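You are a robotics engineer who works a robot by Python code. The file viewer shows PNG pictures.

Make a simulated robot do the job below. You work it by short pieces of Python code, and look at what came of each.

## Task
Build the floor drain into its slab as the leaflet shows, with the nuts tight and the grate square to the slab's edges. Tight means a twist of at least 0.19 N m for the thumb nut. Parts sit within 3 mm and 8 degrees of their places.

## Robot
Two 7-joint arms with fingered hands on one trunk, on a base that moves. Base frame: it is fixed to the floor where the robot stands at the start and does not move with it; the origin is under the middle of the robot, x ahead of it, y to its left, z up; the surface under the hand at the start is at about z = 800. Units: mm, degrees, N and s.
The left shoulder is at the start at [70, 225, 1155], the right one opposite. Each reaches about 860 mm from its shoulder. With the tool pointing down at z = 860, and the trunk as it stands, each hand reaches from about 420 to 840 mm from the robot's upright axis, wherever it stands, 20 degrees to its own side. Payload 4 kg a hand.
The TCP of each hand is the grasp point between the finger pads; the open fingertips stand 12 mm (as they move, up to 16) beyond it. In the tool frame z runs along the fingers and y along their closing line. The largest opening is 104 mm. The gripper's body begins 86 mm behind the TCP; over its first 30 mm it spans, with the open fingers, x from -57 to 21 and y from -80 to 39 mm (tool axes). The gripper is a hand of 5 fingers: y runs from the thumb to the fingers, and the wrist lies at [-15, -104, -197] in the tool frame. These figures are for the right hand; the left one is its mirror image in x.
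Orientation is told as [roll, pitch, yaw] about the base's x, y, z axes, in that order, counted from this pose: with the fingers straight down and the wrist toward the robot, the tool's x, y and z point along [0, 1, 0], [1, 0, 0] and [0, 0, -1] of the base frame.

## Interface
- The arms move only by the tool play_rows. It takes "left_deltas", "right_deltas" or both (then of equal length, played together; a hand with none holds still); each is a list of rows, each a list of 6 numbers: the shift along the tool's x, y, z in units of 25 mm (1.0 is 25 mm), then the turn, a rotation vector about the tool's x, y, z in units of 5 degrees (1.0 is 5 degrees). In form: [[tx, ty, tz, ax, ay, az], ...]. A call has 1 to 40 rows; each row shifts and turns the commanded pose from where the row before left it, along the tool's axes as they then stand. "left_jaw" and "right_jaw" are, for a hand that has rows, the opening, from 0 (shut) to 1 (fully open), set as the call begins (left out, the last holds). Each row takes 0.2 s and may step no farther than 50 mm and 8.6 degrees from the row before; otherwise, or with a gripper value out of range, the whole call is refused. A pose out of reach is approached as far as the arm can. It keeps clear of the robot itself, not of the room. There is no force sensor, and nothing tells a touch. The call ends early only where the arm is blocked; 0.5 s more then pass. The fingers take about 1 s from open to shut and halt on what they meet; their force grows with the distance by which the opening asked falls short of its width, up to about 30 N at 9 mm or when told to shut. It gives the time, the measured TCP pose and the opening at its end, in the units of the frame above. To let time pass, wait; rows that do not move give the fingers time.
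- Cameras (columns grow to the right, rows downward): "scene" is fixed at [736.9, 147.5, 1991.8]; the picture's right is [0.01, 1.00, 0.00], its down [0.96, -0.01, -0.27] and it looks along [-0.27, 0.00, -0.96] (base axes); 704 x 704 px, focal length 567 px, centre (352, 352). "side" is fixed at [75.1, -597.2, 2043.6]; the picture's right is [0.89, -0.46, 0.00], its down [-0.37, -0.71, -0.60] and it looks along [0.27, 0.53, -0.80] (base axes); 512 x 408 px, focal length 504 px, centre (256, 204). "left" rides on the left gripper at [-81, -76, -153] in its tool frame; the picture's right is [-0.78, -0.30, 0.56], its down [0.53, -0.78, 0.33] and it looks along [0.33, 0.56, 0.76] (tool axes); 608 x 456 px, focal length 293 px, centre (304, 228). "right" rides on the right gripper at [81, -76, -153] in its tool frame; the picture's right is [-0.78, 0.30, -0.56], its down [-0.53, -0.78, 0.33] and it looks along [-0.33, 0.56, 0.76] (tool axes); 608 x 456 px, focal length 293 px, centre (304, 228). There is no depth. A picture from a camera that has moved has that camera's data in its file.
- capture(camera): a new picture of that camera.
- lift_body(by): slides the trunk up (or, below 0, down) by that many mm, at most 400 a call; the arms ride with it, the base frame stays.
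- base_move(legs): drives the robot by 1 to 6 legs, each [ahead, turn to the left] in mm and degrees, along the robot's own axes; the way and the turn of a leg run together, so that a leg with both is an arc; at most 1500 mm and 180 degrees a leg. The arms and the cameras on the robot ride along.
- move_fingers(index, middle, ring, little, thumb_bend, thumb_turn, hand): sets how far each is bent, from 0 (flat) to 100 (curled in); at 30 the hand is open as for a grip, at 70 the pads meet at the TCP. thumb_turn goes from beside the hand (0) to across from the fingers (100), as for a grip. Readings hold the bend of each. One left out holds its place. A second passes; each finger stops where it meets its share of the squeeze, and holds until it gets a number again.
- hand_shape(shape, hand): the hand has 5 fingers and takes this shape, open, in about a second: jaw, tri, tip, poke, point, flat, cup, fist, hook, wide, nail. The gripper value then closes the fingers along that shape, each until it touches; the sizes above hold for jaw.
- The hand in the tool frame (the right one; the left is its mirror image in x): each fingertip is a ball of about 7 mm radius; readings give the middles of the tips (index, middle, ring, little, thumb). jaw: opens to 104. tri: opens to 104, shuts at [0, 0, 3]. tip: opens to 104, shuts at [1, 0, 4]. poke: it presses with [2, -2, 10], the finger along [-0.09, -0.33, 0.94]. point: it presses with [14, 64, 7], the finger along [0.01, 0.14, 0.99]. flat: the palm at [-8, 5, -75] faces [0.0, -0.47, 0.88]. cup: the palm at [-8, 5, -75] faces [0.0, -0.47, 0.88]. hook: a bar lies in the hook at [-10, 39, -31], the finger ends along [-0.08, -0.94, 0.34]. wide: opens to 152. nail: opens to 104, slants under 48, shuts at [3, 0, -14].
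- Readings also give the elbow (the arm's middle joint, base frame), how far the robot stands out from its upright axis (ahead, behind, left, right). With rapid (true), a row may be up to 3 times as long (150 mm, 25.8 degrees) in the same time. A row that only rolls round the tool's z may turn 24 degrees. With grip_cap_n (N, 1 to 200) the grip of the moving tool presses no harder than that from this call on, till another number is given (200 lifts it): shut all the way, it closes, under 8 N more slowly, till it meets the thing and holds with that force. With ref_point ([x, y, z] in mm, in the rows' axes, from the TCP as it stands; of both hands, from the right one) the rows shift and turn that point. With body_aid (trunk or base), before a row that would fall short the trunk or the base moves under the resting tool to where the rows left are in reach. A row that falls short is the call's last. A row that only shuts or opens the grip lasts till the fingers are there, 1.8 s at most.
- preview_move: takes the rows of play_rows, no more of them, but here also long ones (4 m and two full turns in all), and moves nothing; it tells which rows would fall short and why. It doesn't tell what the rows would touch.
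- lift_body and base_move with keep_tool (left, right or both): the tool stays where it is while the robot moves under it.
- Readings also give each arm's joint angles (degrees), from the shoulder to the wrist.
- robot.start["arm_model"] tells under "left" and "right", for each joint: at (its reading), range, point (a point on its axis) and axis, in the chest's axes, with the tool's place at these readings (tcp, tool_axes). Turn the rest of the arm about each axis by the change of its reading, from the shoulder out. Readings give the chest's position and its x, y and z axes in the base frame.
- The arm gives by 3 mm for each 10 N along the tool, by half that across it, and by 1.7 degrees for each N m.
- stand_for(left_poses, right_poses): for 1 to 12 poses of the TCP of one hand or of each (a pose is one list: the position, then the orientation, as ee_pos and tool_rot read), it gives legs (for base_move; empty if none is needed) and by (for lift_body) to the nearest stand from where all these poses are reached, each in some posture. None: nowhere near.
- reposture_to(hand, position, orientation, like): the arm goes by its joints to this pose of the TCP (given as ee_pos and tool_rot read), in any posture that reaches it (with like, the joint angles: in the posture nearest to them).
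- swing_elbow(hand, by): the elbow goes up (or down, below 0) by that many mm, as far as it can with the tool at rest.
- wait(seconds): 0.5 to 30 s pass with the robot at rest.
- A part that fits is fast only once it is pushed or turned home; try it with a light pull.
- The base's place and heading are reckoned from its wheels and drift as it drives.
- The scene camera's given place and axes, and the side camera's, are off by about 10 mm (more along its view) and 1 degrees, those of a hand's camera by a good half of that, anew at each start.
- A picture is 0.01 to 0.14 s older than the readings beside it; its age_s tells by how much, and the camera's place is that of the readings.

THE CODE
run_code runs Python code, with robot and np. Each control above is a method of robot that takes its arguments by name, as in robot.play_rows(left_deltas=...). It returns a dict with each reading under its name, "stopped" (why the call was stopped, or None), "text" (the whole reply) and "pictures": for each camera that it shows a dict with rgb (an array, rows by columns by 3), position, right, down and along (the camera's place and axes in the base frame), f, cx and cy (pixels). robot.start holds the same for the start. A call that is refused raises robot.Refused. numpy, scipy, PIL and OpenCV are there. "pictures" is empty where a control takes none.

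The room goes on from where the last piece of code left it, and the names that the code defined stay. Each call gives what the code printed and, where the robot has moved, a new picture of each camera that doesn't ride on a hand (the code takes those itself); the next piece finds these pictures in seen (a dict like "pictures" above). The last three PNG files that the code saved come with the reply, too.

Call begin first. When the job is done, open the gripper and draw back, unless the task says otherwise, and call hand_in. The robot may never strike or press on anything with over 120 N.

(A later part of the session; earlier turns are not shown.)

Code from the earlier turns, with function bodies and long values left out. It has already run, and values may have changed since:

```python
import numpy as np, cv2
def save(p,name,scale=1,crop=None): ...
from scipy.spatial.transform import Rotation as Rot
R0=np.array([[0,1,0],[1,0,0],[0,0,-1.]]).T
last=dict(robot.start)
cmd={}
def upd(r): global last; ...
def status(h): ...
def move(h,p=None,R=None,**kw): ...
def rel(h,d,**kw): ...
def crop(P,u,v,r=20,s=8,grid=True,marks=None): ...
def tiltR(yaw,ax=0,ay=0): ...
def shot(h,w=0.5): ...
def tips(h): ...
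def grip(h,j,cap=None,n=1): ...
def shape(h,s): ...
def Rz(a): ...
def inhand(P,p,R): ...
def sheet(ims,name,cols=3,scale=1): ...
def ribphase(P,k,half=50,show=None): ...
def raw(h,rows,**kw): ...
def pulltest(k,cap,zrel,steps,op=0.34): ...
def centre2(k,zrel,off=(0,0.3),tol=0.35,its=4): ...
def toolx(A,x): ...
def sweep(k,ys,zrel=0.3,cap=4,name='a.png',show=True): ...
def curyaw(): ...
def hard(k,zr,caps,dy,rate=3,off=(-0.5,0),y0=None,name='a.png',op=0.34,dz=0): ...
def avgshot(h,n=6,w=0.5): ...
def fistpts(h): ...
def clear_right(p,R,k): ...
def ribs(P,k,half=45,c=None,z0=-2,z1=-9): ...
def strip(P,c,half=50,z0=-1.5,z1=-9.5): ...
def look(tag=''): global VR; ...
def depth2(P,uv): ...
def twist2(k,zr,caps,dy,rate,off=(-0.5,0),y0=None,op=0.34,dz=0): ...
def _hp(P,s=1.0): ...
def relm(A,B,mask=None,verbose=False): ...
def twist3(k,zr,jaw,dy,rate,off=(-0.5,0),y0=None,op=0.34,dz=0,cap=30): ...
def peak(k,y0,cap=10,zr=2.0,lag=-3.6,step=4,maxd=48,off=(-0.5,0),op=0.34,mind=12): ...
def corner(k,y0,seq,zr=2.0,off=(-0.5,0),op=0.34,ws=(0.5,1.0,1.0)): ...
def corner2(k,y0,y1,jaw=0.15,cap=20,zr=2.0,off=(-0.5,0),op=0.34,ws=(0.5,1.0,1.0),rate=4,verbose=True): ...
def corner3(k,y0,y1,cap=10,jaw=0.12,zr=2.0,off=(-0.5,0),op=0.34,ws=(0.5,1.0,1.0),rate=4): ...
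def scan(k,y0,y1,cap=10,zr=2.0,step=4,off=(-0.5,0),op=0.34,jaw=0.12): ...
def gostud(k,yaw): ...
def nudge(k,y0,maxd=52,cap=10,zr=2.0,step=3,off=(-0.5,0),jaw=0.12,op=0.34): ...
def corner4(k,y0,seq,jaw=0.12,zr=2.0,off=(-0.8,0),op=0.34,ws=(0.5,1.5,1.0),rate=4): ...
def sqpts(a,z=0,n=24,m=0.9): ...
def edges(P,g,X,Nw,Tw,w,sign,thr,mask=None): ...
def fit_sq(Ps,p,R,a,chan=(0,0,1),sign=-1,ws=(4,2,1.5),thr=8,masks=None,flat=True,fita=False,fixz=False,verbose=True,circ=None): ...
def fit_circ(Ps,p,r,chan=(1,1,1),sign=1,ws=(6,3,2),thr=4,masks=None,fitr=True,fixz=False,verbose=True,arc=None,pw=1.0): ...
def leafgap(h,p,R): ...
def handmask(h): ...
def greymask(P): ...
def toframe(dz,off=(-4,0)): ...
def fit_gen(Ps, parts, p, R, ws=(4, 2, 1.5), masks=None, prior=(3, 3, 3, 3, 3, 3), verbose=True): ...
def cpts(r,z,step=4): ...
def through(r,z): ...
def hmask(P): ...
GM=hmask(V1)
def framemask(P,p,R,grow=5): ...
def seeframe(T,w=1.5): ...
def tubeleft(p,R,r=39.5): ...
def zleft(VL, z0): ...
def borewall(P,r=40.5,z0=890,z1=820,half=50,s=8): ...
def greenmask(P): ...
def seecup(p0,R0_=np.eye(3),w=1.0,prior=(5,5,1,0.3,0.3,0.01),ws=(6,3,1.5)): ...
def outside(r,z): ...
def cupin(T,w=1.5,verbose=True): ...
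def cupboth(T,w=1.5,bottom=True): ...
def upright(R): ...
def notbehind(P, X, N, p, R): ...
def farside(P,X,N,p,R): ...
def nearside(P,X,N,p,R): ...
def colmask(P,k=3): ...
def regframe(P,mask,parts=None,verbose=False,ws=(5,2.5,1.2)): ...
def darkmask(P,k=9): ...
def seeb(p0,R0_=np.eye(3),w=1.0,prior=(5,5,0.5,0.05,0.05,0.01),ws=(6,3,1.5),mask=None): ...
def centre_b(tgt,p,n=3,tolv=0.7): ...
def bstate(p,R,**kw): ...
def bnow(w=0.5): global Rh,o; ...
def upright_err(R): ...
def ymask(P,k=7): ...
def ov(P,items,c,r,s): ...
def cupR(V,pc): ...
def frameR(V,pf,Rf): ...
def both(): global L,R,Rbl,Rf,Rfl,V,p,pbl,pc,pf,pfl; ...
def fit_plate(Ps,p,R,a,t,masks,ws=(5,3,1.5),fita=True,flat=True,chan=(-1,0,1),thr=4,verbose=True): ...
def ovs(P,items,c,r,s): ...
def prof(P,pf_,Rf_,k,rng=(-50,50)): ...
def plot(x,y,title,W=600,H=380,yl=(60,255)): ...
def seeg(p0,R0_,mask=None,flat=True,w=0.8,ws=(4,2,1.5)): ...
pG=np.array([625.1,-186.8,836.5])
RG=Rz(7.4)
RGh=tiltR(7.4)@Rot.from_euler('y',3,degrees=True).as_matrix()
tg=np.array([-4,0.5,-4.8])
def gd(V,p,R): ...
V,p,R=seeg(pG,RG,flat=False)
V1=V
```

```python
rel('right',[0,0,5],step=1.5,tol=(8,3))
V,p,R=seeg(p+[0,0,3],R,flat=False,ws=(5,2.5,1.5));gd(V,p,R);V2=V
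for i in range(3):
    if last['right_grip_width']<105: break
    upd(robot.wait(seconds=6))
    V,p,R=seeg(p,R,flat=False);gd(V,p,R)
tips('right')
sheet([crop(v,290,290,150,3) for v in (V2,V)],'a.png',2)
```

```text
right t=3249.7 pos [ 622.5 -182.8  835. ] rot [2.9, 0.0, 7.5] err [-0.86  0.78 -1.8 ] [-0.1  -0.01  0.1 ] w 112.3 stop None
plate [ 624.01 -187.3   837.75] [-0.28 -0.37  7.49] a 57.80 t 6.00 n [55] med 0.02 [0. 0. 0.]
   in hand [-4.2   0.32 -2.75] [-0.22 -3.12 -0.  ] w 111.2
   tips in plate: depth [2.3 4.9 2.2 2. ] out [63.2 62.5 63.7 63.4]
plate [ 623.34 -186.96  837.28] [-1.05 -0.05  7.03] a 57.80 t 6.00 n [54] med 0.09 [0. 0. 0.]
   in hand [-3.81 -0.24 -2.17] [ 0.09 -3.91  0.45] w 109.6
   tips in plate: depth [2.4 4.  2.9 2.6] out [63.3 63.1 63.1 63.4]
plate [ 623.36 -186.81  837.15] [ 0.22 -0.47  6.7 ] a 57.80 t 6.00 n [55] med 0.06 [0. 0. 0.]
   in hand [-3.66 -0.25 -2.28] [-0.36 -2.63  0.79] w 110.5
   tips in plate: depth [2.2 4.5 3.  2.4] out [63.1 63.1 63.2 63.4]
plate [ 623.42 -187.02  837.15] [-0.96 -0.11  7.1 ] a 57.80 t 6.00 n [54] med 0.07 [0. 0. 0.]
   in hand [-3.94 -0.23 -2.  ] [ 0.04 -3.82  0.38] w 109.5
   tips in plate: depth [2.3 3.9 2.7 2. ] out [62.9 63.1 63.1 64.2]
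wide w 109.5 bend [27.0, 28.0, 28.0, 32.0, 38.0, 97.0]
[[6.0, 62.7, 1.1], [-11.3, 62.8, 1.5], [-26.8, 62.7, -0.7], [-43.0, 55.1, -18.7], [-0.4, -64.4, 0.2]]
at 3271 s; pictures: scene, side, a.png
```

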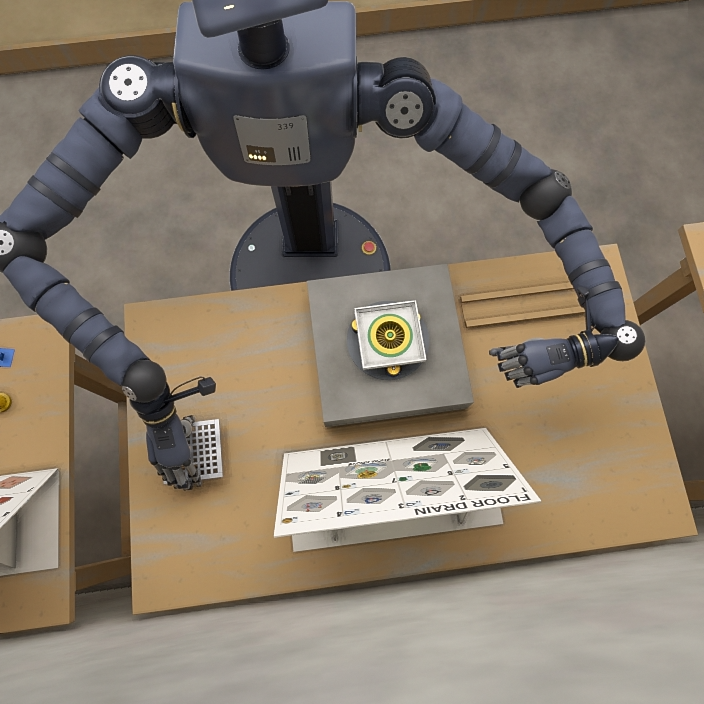

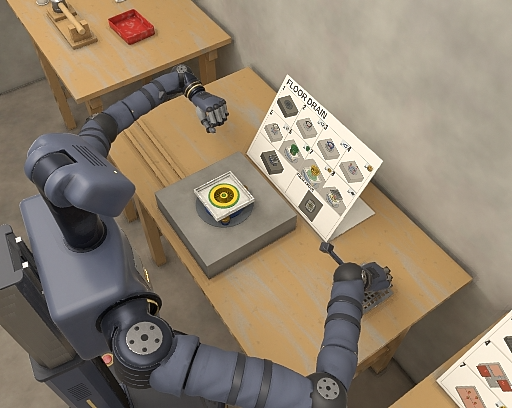

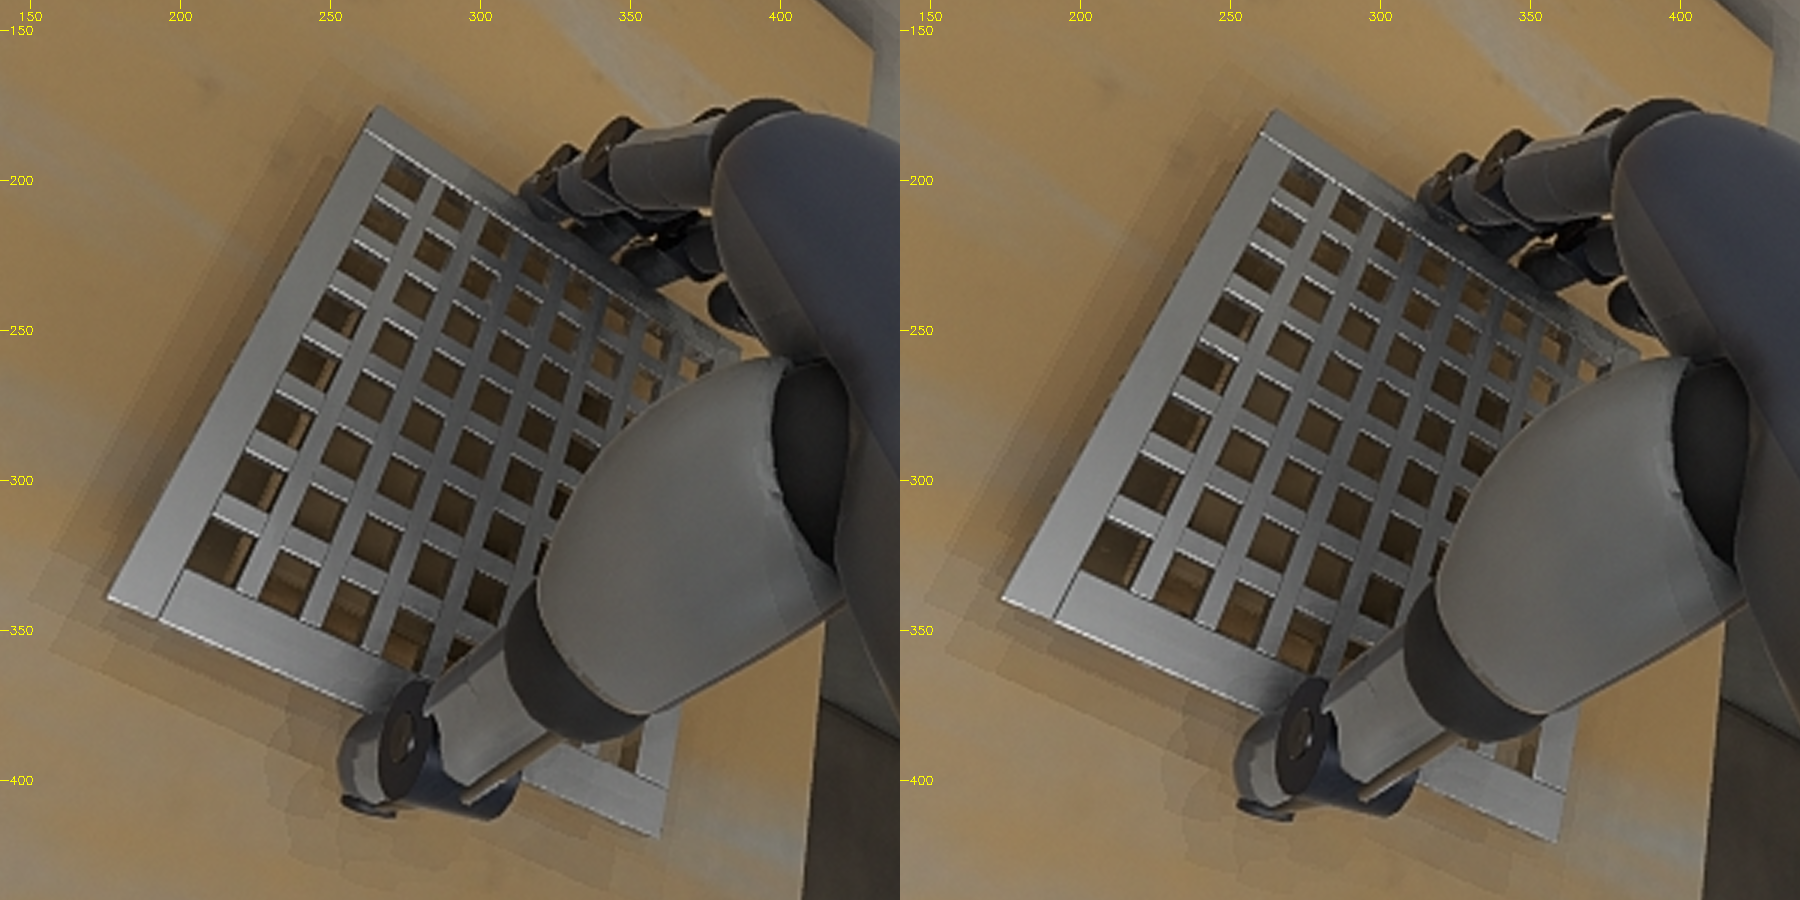

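```python
rel('right',[0,0,5],step=1.5,tol=(8,3))
V,p,R=seeg(p+[0,0,4],R,flat=False,ws=(5,2.5,1.5));gd(V,p,R);V2=V
for i in range(5):
    if last['right_grip_width']<105: break
    upd(robot.wait(seconds=6))
    V,p,R=seeg(p,R,flat=False);gd(V,p,R)
tips('right');status('right')
sheet([crop(v,290,290,150,3) for v in (V2,V)],'a.png',2)
```

```text
right t=3272.7 pos [ 622.9 -182.9  841.9] rot [2.9, -0.1, 7.5] err [-0.46  0.68  0.1 ] [-0.09 -0.11  0.1 ] w 110.2 stop None
plate [ 622.38 -186.66  844.02] [-2.17 -0.09  7.29] a 57.80 t 6.00 n [53] med 0.05 [0. 0. 0.]
   in hand [-3.95  0.05 -1.96] [ 0.05 -5.11  0.17] w 110.2
   tips in plate: depth [2.1 4.  3.2 1.3] out [62.6 62.8 62.7 63.4]
plate [ 622.33 -186.47  843.93] [-2.66  0.06  7.17] a 57.80 t 6.00 n [55] med 0.02 [0. 0. 0.]
   in hand [-3.77  0.02 -1.91] [ 0.19 -5.6   0.29] w 110.2
   tips in plate: depth [1.8 3.9 3.2 1.4] out [62.6 62.8 62.8 63.3]
plate [ 623.23 -186.28  844.37] [-4.    0.87  7.07] a 57.80 t 6.00 n [53] med 0.03 [0. 0. 0.]
   in hand [-3.67  0.95 -2.34] [ 1.   -6.94  0.33] w 110.9
   tips in plate: depth [0.7 4.  3.6 3.3] out [63.8 62.7 62.9 62.6]
plate [ 622.54 -186.21  843.92] [-3.6   0.32  6.97] a 57.80 t 6.00 n [54] med 0.03 [0. 0. 0.]
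   in hand [-3.53  0.27 -1.89] [ 0.44 -6.54  0.47] w 109.9
   tips in plate: depth [0.9 3.5 2.8 1.9] out [64.5 62.3 62.8 63.1]
plate [ 622.52 -186.43  843.64] [-4.62  0.44  7.2 ] a 57.80 t 6.00 n [54] med 0.06 [0. 0. 0.]
   in hand [-3.76  0.22 -1.62] [ 0.58 -7.56  0.23] w 109.8
   tips in plate: depth [1.2 3.2 2.8 1.6] out [62.9 62.3 62.8 63. ]
plate [ 622.95 -186.11  843.84] [-8.37  2.15  6.93] a 57.80 t 6.00 n [55] med 0.05 [0. 0. 0.]
   in hand [-3.72  0.67 -1.2 ] [  2.4  -11.34   0.18] w 110.4
   tips in plate: depth [-2.7  1.2  1.9  3.6] out [61.  62.  62.4 63.1]
wide w 110.4 bend [27.0, 28.0, 28.0, 32.0, 38.0, 97.0]
[[5.9, 61.8, 0.6], [-10.9, 62.5, 1.3], [-27.1, 62.9, -1.2], [-43.0, 55.1, -18.7], [-0.2, -62.5, 0.4]]
right t=3307.5 pos [ 623.  -182.6  842.7] rot [2.9, -0.2, 7.5] err [-0.36  0.98  0.9 ] [-0.07 -0.21  0.1 ] w 110.4 stop None
at 3308 s; pictures: scene, side, a.png
```

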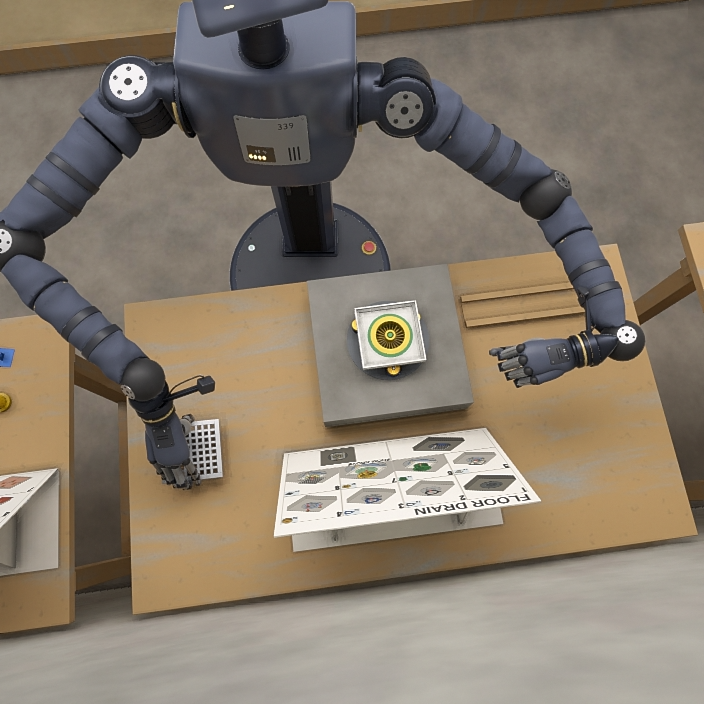

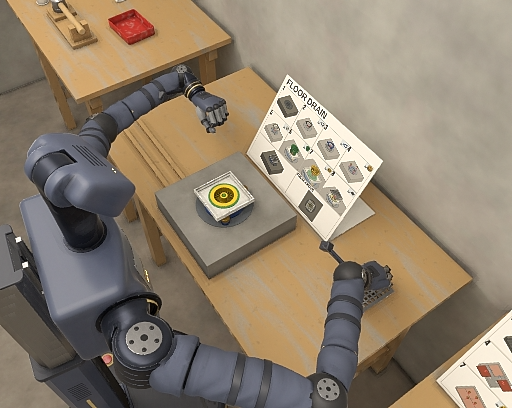

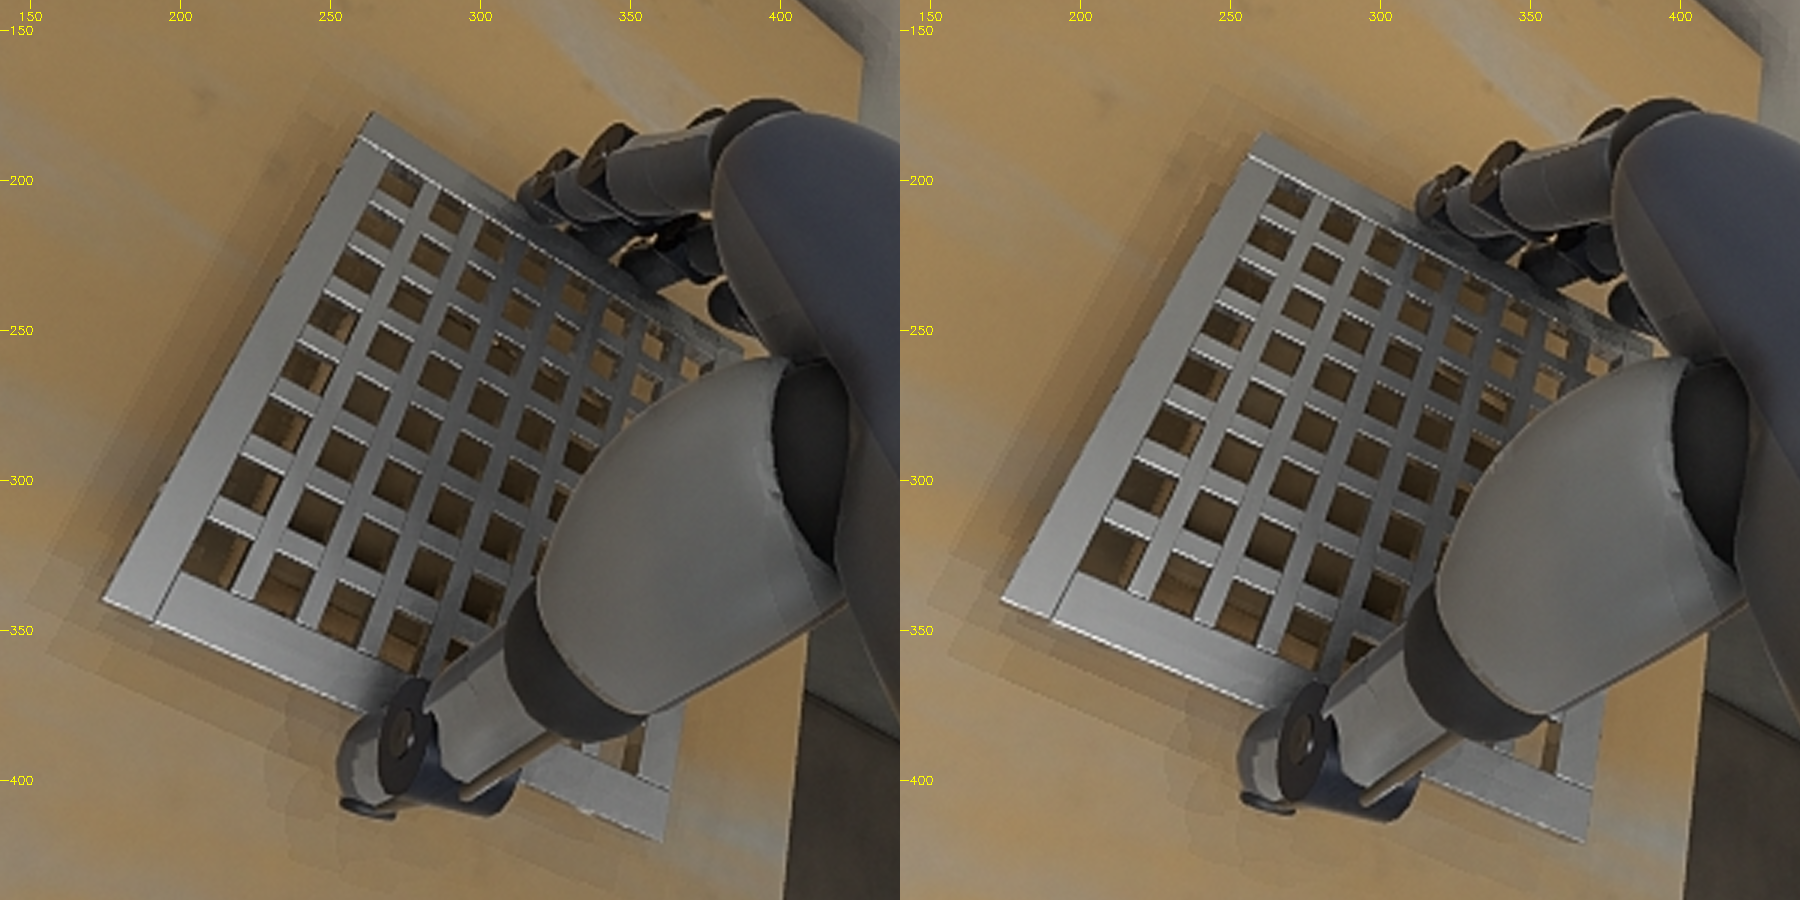

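```python
rel('right',[0,0,-6],step=1.5,tol=(8,3))
grip('right',0.77,cap=10,n=3)
grip('right',0.88,cap=10,n=3)
V,p,R=seeg(np.array([623,-186.5,836.5]),Rz(7.2),ws=(8,4,2,1.5))
pG=p.copy();pG[2]=836.5;RG=R
save(ovs(V,[(p,R,57.8,0)],p,150,4),'a.png')
```

```text
right t=3308.8 pos [ 622.8 -182.5  842.2] rot [2.8, -0.8, 7.7] err [-0.56  1.08  6.4 ] [-0.09 -0.82  0.3 ] w 107.0 stop None
plate [ 629.46 -186.18  836.75] [ 0.  -0.   7.4] a 57.80 t 6.00 n [47] med 0.03 [0. 0. 0.]
   in hand [-4.56  7.52 -0.34] [ 0.17 -2.87  0.18] w 134.6
at 3312 s; pictures: scene, side, a.png
```

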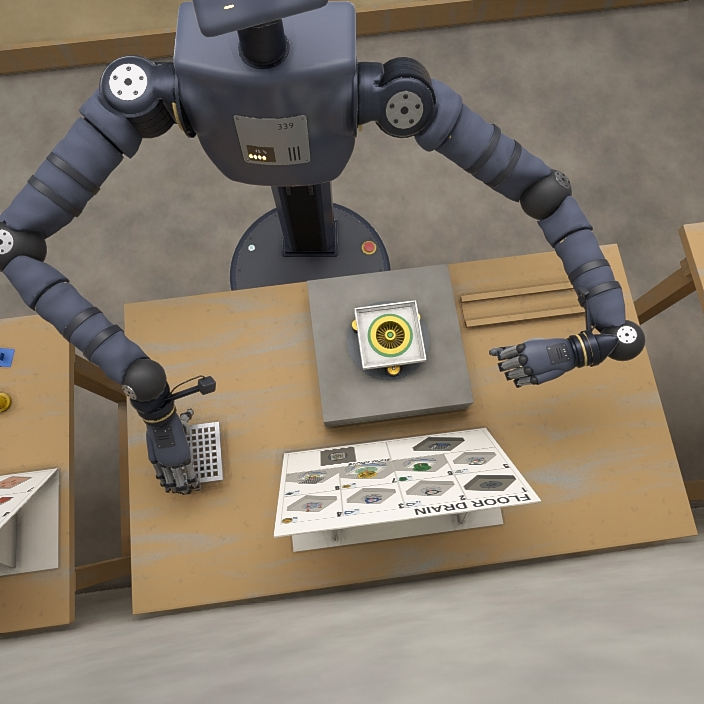

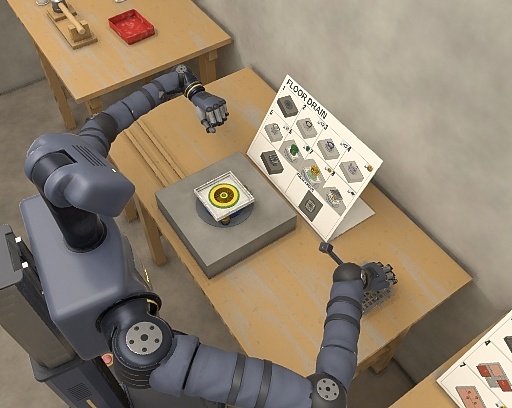

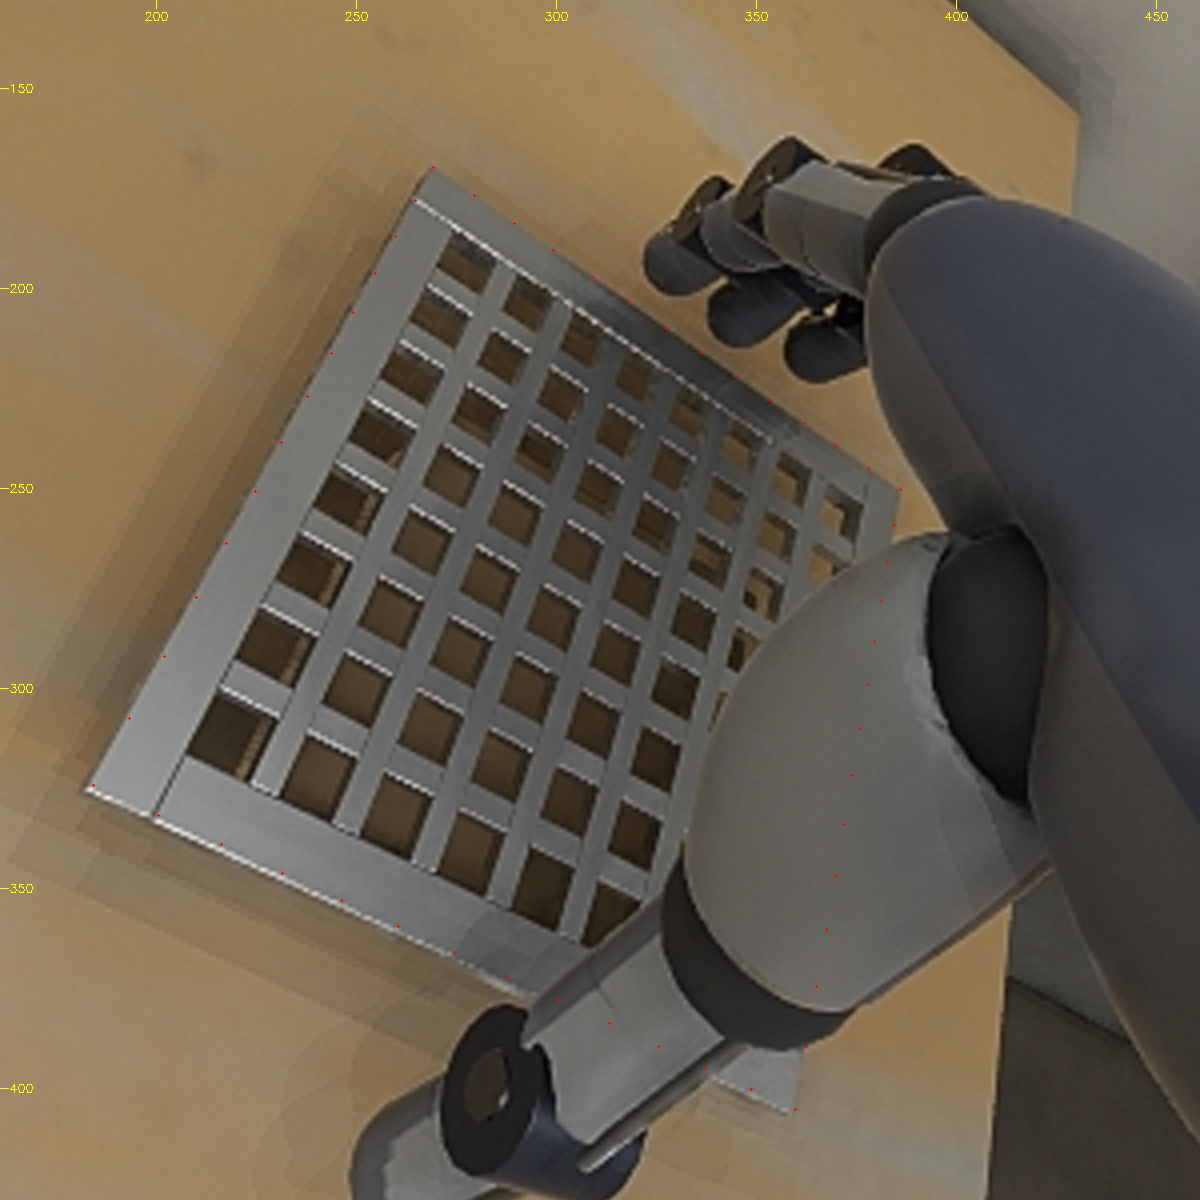

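```python
rel('right',[0,0,50],step=10,tol=(8,3))
RG=Rz(97.4)
RGh=tiltR(97.4)@Rot.from_euler('y',3,degrees=True).as_matrix()
tg=np.array([-6.5,0.5,-7.0])
move('right',pG-RGh@tg+[0,0,55],RGh,tol=(8,3))
print(last['right_elbow'])
V,p,R=seeg(pG,RG)
o,_=inhand(V,p,R)
rel('right',V['tR']@(o-tg)+[0,0,16],step=10,tol=(8,3),quiet=True)
V,p,R=seeg(pG,RG)
for i in range(5):
    o,_=inhand(V,p,R);e=o-tg
    if i and np.abs(e*[0.5,0.6,1]).max()<0.45: break
    rel('right',V['tR']@e,step=4,tol=(8,3),quiet=True)
    V,p,R=seeg(pG,RG)
save(ovs(V,[(p,R,57.8,0)],p,150,4),'a.png')
```

```text
right t=3313.8 pos [ 621.1 -183.4  885.9] rot [2.9, -0.2, 7.6] err [-2.26  0.18  0.1 ] [-0.07 -0.21  0.2 ] w 134.6 stop None
right t=3317.8 pos [ 622.4 -187.2  884.6] rot [2.8, -0.2, 97.5] err [-0.33  0.36 -0.25] [ 0.22 -0.17  0.1 ] w 134.6 stop None
[352.9, -348.1, 1098.3]
plate [ 629.68 -184.92  837.84] [ 0.    0.   97.34] a 57.80 t 6.00 n [61] med 0.01 [0. 0. 0.]
   in hand [-10.1    0.45  46.46] [ 0.25 -2.75  0.13] w 134.6
plate [ 629.52 -185.37  836.69] [ 0.  -0.  97.3] a 57.80 t 6.00 n [64] med 0.03 [0. 0. 0.]
   in hand [-8.6   0.82  9.95] [ 0.23 -2.81  0.15] w 134.6
plate [ 629.17 -185.    836.13] [ 0.   -0.   97.24] a 57.80 t 6.00 n [49] med 0.24 [0. 0. 0.]
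   in hand [-5.79  1.92 -7.82] [ 0.22 -2.8   0.22] w 134.6
plate [ 628.8  -185.35  836.49] [ 0.  -0.  97.3] a 57.80 t 6.00 n [51] med 0.12 [0. 0. 0.]
   in hand [-6.46  0.67 -7.12] [ 0.21 -2.83  0.19] w 134.6
at 3324 s; pictures: scene, side, a.png
```

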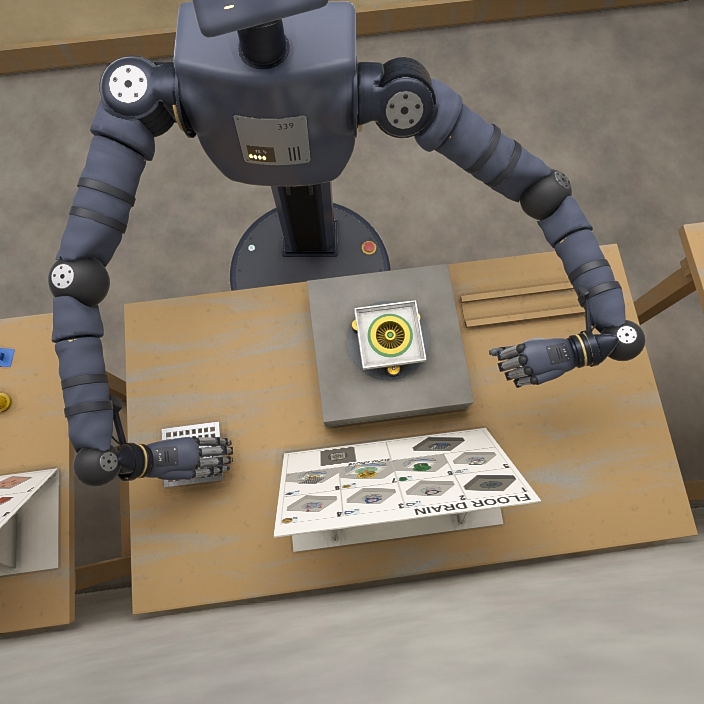

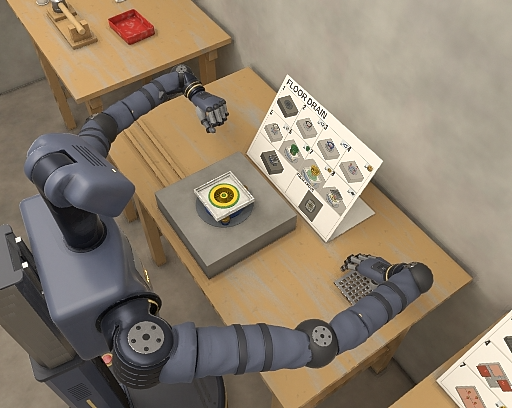

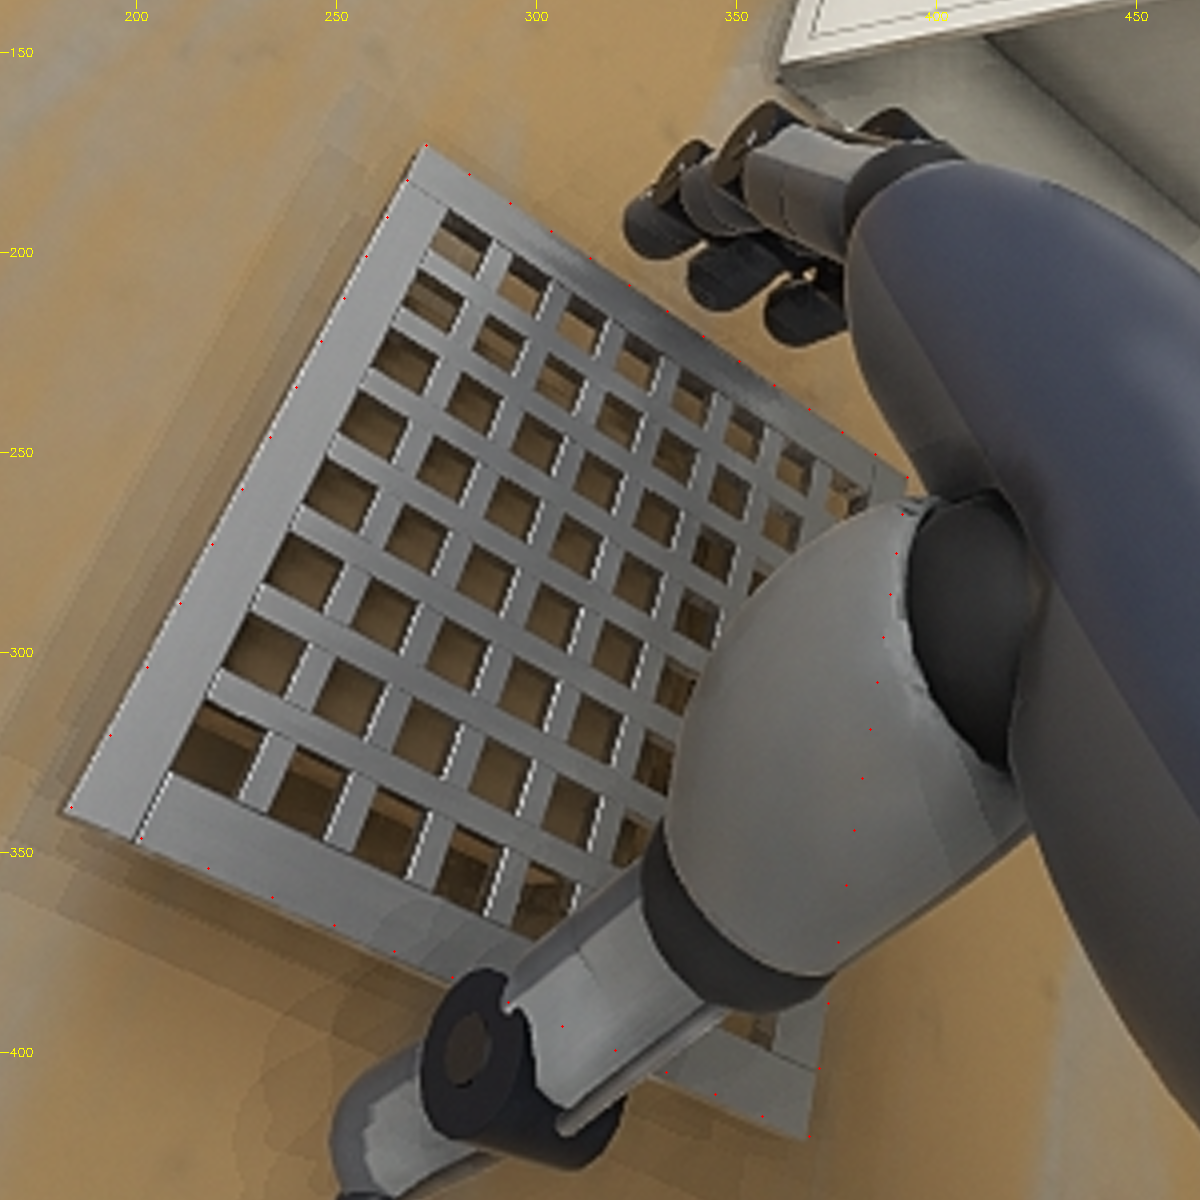

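```python
def seeg(p0,R0_,mask=None,flat=True,w=0.6,ws=(4,2,1.5)):
    V=shot('right',w);p,R,_,_=fit_plate([V],p0,R0_,57.8,6.0,[GM if mask is None else mask],fita=False,flat=flat,ws=ws,verbose=False);o,Rh=inhand(V,p,R)
    T=np.array(last['right_fingertips'])[[0,1,2,4]];X=(T-o)@Rh
    print('t %.0f'%last['time_s'],p.round(1),upright_err(R),'hand',o.round(1),Rot.from_matrix(Rh@Rz(-90)@R0).as_euler('xyz',degrees=True).round(1),'w',last['right_grip_width'],'depth',(-X[:,2]).round(1),np.abs(X[:,:2]).max(1).round(1));return V,p,R
grip('right',0.79,cap=200,n=3)
grip('right',0.715,n=4);tips('right')
V,p,R=seeg(p,R,flat=False);V1=V
rel('right',[0,0,8],step=2,tol=(8,3))
V,p,R=seeg(p+[0,0,5],R,flat=False,ws=(6,3,1.5));V2=V
for i in range(5):
    if last['right_grip_width']<104 or np.abs(upright_err(R)).max()>5: break
    upd(robot.wait(seconds=4))
    V,p,R=seeg(p,R,flat=False)
tips('right');status('right')
sheet([crop(v,290,290,150,3) for v in (V1,V)],'a.png',2)
```

```text
wide w 111.6 bend [27.0, 28.0, 27.0, 33.0, 37.0, 97.0]
[[6.1, 64.8, -1.4], [-11.2, 63.8, 2.2], [-28.3, 64.0, -1.8], [-42.9, 55.6, -19.0], [1.4, -61.8, -0.3]]
t 3328 [ 629.1 -184.4  837.5] [-0.23  0.6 ] hand [-6.1  0.7 -6.2] [-2.2 -0.1 90.5] w 113.0 depth [4.4 8.4 5.2 6.4] [62.9 63.2 63.6 63.8]
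right t=3329.3 pos [ 623.5 -184.2  838.2] rot [2.8, -0.2, 97.5] err [-0.58  1.18 -0.91] [ 0.22 -0.17  0.1 ] w 112.3 stop None
t 3330 [ 628.8 -185.   841.7] [ 0.55 -3.23] hand [-6.   0.5 -5.3] [-6.2 -0.2 90.1] w 111.0 depth [4.6 7.8 4.4 4.8] [63.2 62.9 62.5 63.6]
t 3334 [ 628.5 -185.1  841.1] [ 0.49 -0.25] hand [-5.7  0.3 -4.7] [-3.1  0.2 90.7] w 111.7 depth [5.2 6.8 4.5 3.6] [63.9 62.7 62.9 62.9]
t 3339 [ 628.5 -185.5  840.2] [ 0.77 -0.95] hand [-5.7 -0.2 -3.8] [-3.8  0.4 90.4] w 111.0 depth [3.8 6.4 5.5 3. ] [62.3 62.7 62.8 63.7]
t 3344 [ 628.4 -186.   840. ] [ 0.58 -1.68] hand [-5.5 -0.7 -3.6] [-4.5  0.1 90.7] w 111.8 depth [1.7 6.5 5.3 2. ] [62.3 62.5 63.4 64.1]
t 3348 [ 628.2 -185.5  839.5] [ 1.06 -1.8 ] hand [-5.4  0.  -2.9] [-4.7  0.6 91. ] w 111.6 depth [3.6 6.2 3.7 2.3] [63.  63.8 62.2 62.7]
t 3353 [ 628.3 -185.6  838.7] [ 1.23 -0.83] hand [-5.5 -0.2 -2.3] [-3.8  0.9 91. ] w 112.2 depth [3.5 5.8 4.4 0.7] [63.2 62.9 62.5 63. ]
wide w 112.2 bend [29.0, 28.0, 28.0, 33.0, 38.0, 97.0]
[[5.5, 63.3, 1.0], [-10.1, 62.7, 2.3], [-26.8, 62.0, -0.2], [-42.9, 55.6, -19.0], [-0.8, -63.1, -0.3]]
right t=3352.9 pos [ 623.1 -185.9  837.4] rot [2.8, -0.2, 97.5] err [-0.98 -0.52 -1.71] [ 0.22 -0.17  0.1 ] w 112.2 stop None
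at 3353 s; pictures: scene, side, a.png
```

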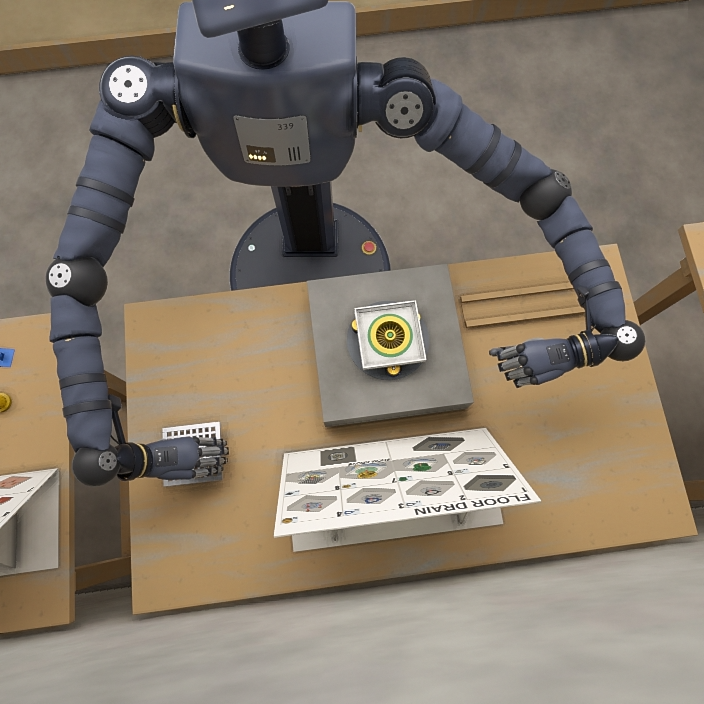

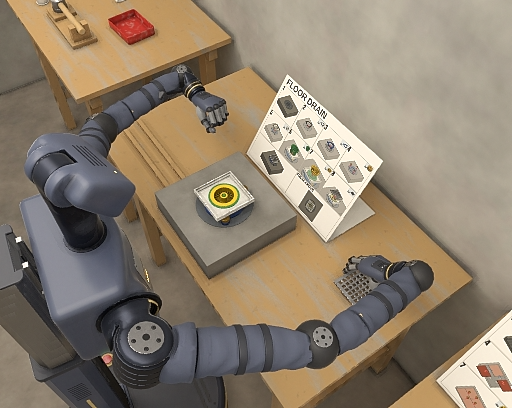

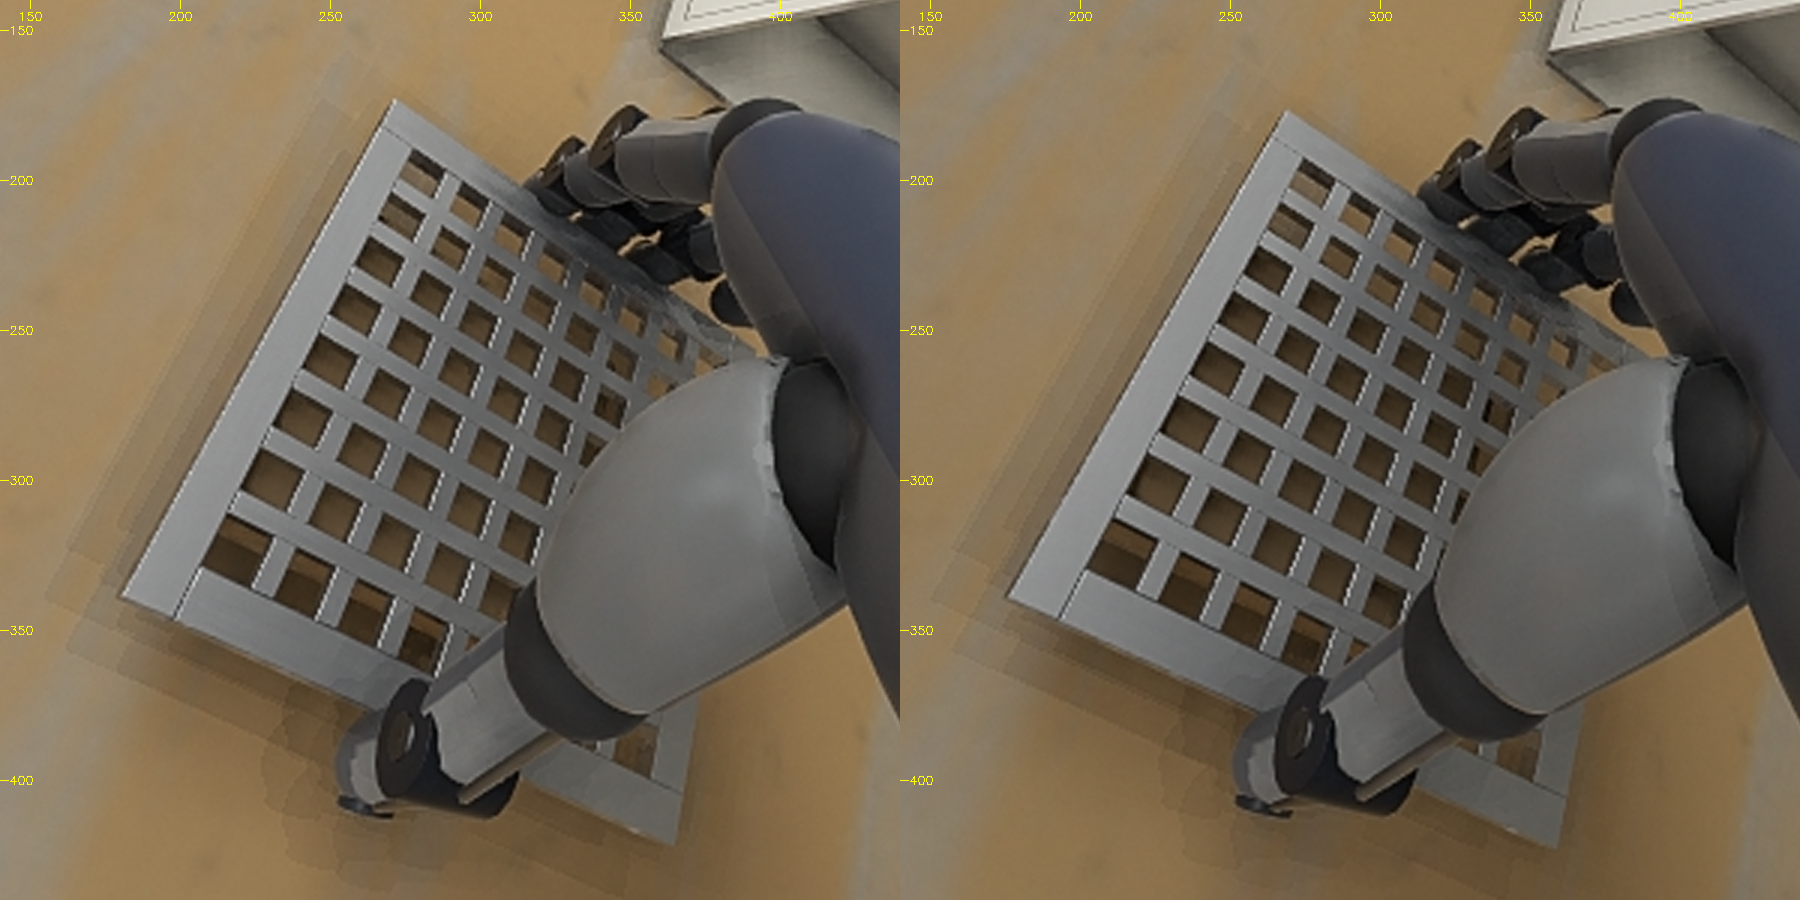

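```python
rel('right',[0,0,-1.5],step=1.5,tol=(8,3),quiet=True)
grip('right',0.78,n=2)
grip('right',0.88,n=2)
V,p,R=seeg(np.array([628.3,-185.6,836.5]),Rz(97),ws=(8,4,2,1.5))
RGh=R@Rz(-97.4)@tiltR(97.4)@Rot.from_euler('y',3,degrees=True).as_matrix()@Rot.from_euler('x',-1.2,degrees=True).as_matrix()
move('right',cmd['right'][0],RGh,tol=(8,3),quiet=True)
tg=np.array([-6.8,0.5,-7.3])
def approach(p,R):
    V,p,R=seeg(p,R)
    for i in range(5):
        o,_=inhand(V,p,R);e=o-tg
        if np.abs(e*[0.6,0.6,1]).max()<0.45: break
        rel('right',V['tR']@e,step=4,tol=(8,3),quiet=True)
        V,p,R=seeg(p,R)
    return V,p,R
V,p,R=approach(p,R)
grip('right',0.79,cap=16,n=3)
grip('right',0.66,n=3);tips('right')
V,p,R=seeg(p,R,flat=False);V1=V
rel('right',[0,0,7],step=2,tol=(8,3))
V,p,R=seeg(p+[0,0,5],R,flat=False,ws=(6,3,1.5));V2=V
for i in range(7):
    if last['right_grip_width']<104 or np.abs(upright_err(R)).max()>6: break
    upd(robot.wait(seconds=4))
    V,p,R=seeg(p,R,flat=False)
tips('right');status('right')
sheet([crop(v,290,290,150,3) for v in (V1,V)],'a.png',2)
```

```text
t 3356 [ 629.9 -185.8  836.5] [0. 0.] hand [-6.3 -0.9 -0.6] [-2.8 -0.2 90.7] w 133.0 depth [-5.9 -4.2 -7.5 -6.8] [73.8 74.6 76.1 72.6]
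t 3358 [ 630.1 -185.9  837.2] [0. 0.] hand [-6.8 -0.2 -0.7] [-2.6 -1.2 90.2] w 133.1 depth [-6.9 -5.4 -8.7 -5.3] [73.2 73.9 75.1 73.3]
t 3359 [ 629.7 -185.3  836.1] [0. 0.] hand [-6.1  0.  -7. ] [-2.6 -1.3 90.2] w 133.1 depth [-0.8  0.7 -2.6  1.1] [73.1 73.8 75.  73.4]
wide w 109.4 bend [27.0, 28.0, 28.0, 32.0, 38.0, 97.0]
[[6.6, 63.6, 0.2], [-11.0, 62.4, 2.0], [-27.9, 63.5, -1.5], [-42.9, 54.2, -18.4], [0.3, -62.8, 0.0]]
t 3362 [ 629.7 -185.5  836.9] [-0.13  0.5 ] hand [-6.2  0.8 -5.5] [-2.2 -1.1 90.3] w 109.1 depth [3.9 6.4 3.2 6.5] [62.9 61.8 61.9 63.5]
right t=3363.3 pos [ 623.3 -188.   834.5] rot [2.8, -1.1, 97.0] err [-0.52 -1.98 -3.52] [-0.07 -0.21  0.24] w 109.0 stop None
t 3364 [ 629.4 -187.9  839.7] [ 0.61 -1.43] hand [-5.9 -0.3 -4.8] [-4.2 -0.8 90.3] w 108.9 depth [4.  5.7 3.6 5.2] [63.  62.4 62.4 63.2]
t 3368 [ 629.2 -187.8  837.8] [2.34 0.86] hand [-6.1 -0.9 -2.7] [-2.2  1.2 90.2] w 108.9 depth [4.7 5.8 3.5 1.1] [63.5 62.8 62.9 62.8]
t 3373 [ 629.6 -187.5  837.6] [2.46 0.69] hand [-6.7 -0.7 -2.3] [-2.4  1.3 89.8] w 108.4 depth [4.3 5.4 5.1 0.6] [63.3 62.2 62.4 63.2]
t 3378 [ 629.5 -187.7  837.6] [1.97 0.69] hand [-5.9 -0.9 -2.1] [-2.3  1.  90.7] w 107.6 depth [3.8 6.1 3.7 1.5] [63.4 62.8 61.8 63.5]
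t 3382 [ 629.9 -187.5  838.1] [2.09 0.63] hand [-6.1 -0.8 -1.9] [-2.3  1.1 90.5] w 107.6 depth [3.7 6.  3.7 1.1] [63.4 62.7 61.8 63.6]
t 3387 [ 629.9 -187.5  838.2] [2.08 0.61] hand [-5.9 -0.8 -1.9] [-2.4  1.1 90.5] w 107.5 depth [3.7 6.  3.7 1.2] [63.3 62.6 61.7 63.6]
t 3392 [ 629.9 -187.5  838.2] [2.02 0.68] hand [-5.9 -0.8 -1.9] [-2.3  1.1 90.5] w 107.5 depth [3.6 6.  3.6 1.2] [63.3 62.6 61.7 63.6]
t 3396 [ 630.  -187.5  838.2] [2.1  0.67] hand [-6.1 -1.2 -1.9] [-2.3  1.1 90.5] w 107.7 depth [3.5 6.1 3.6 1.2] [63.5 63.  62.5 63.2]
wide w 107.7 bend [28.0, 29.0, 29.0, 32.0, 34.0, 97.0]
[[5.9, 62.5, 0.8], [-10.7, 61.9, 2.7], [-27.4, 61.2, -0.4], [-42.9, 54.2, -18.4], [-0.3, -64.3, 0.7]]
right t=3396.1 pos [ 624.2 -186.9  837.3] rot [2.7, -1.0, 96.9] err [ 0.38 -0.88 -0.72] [-0.16 -0.32  0.14] w 107.7 stop None
at 3396 s; pictures: scene, side, a.png
```

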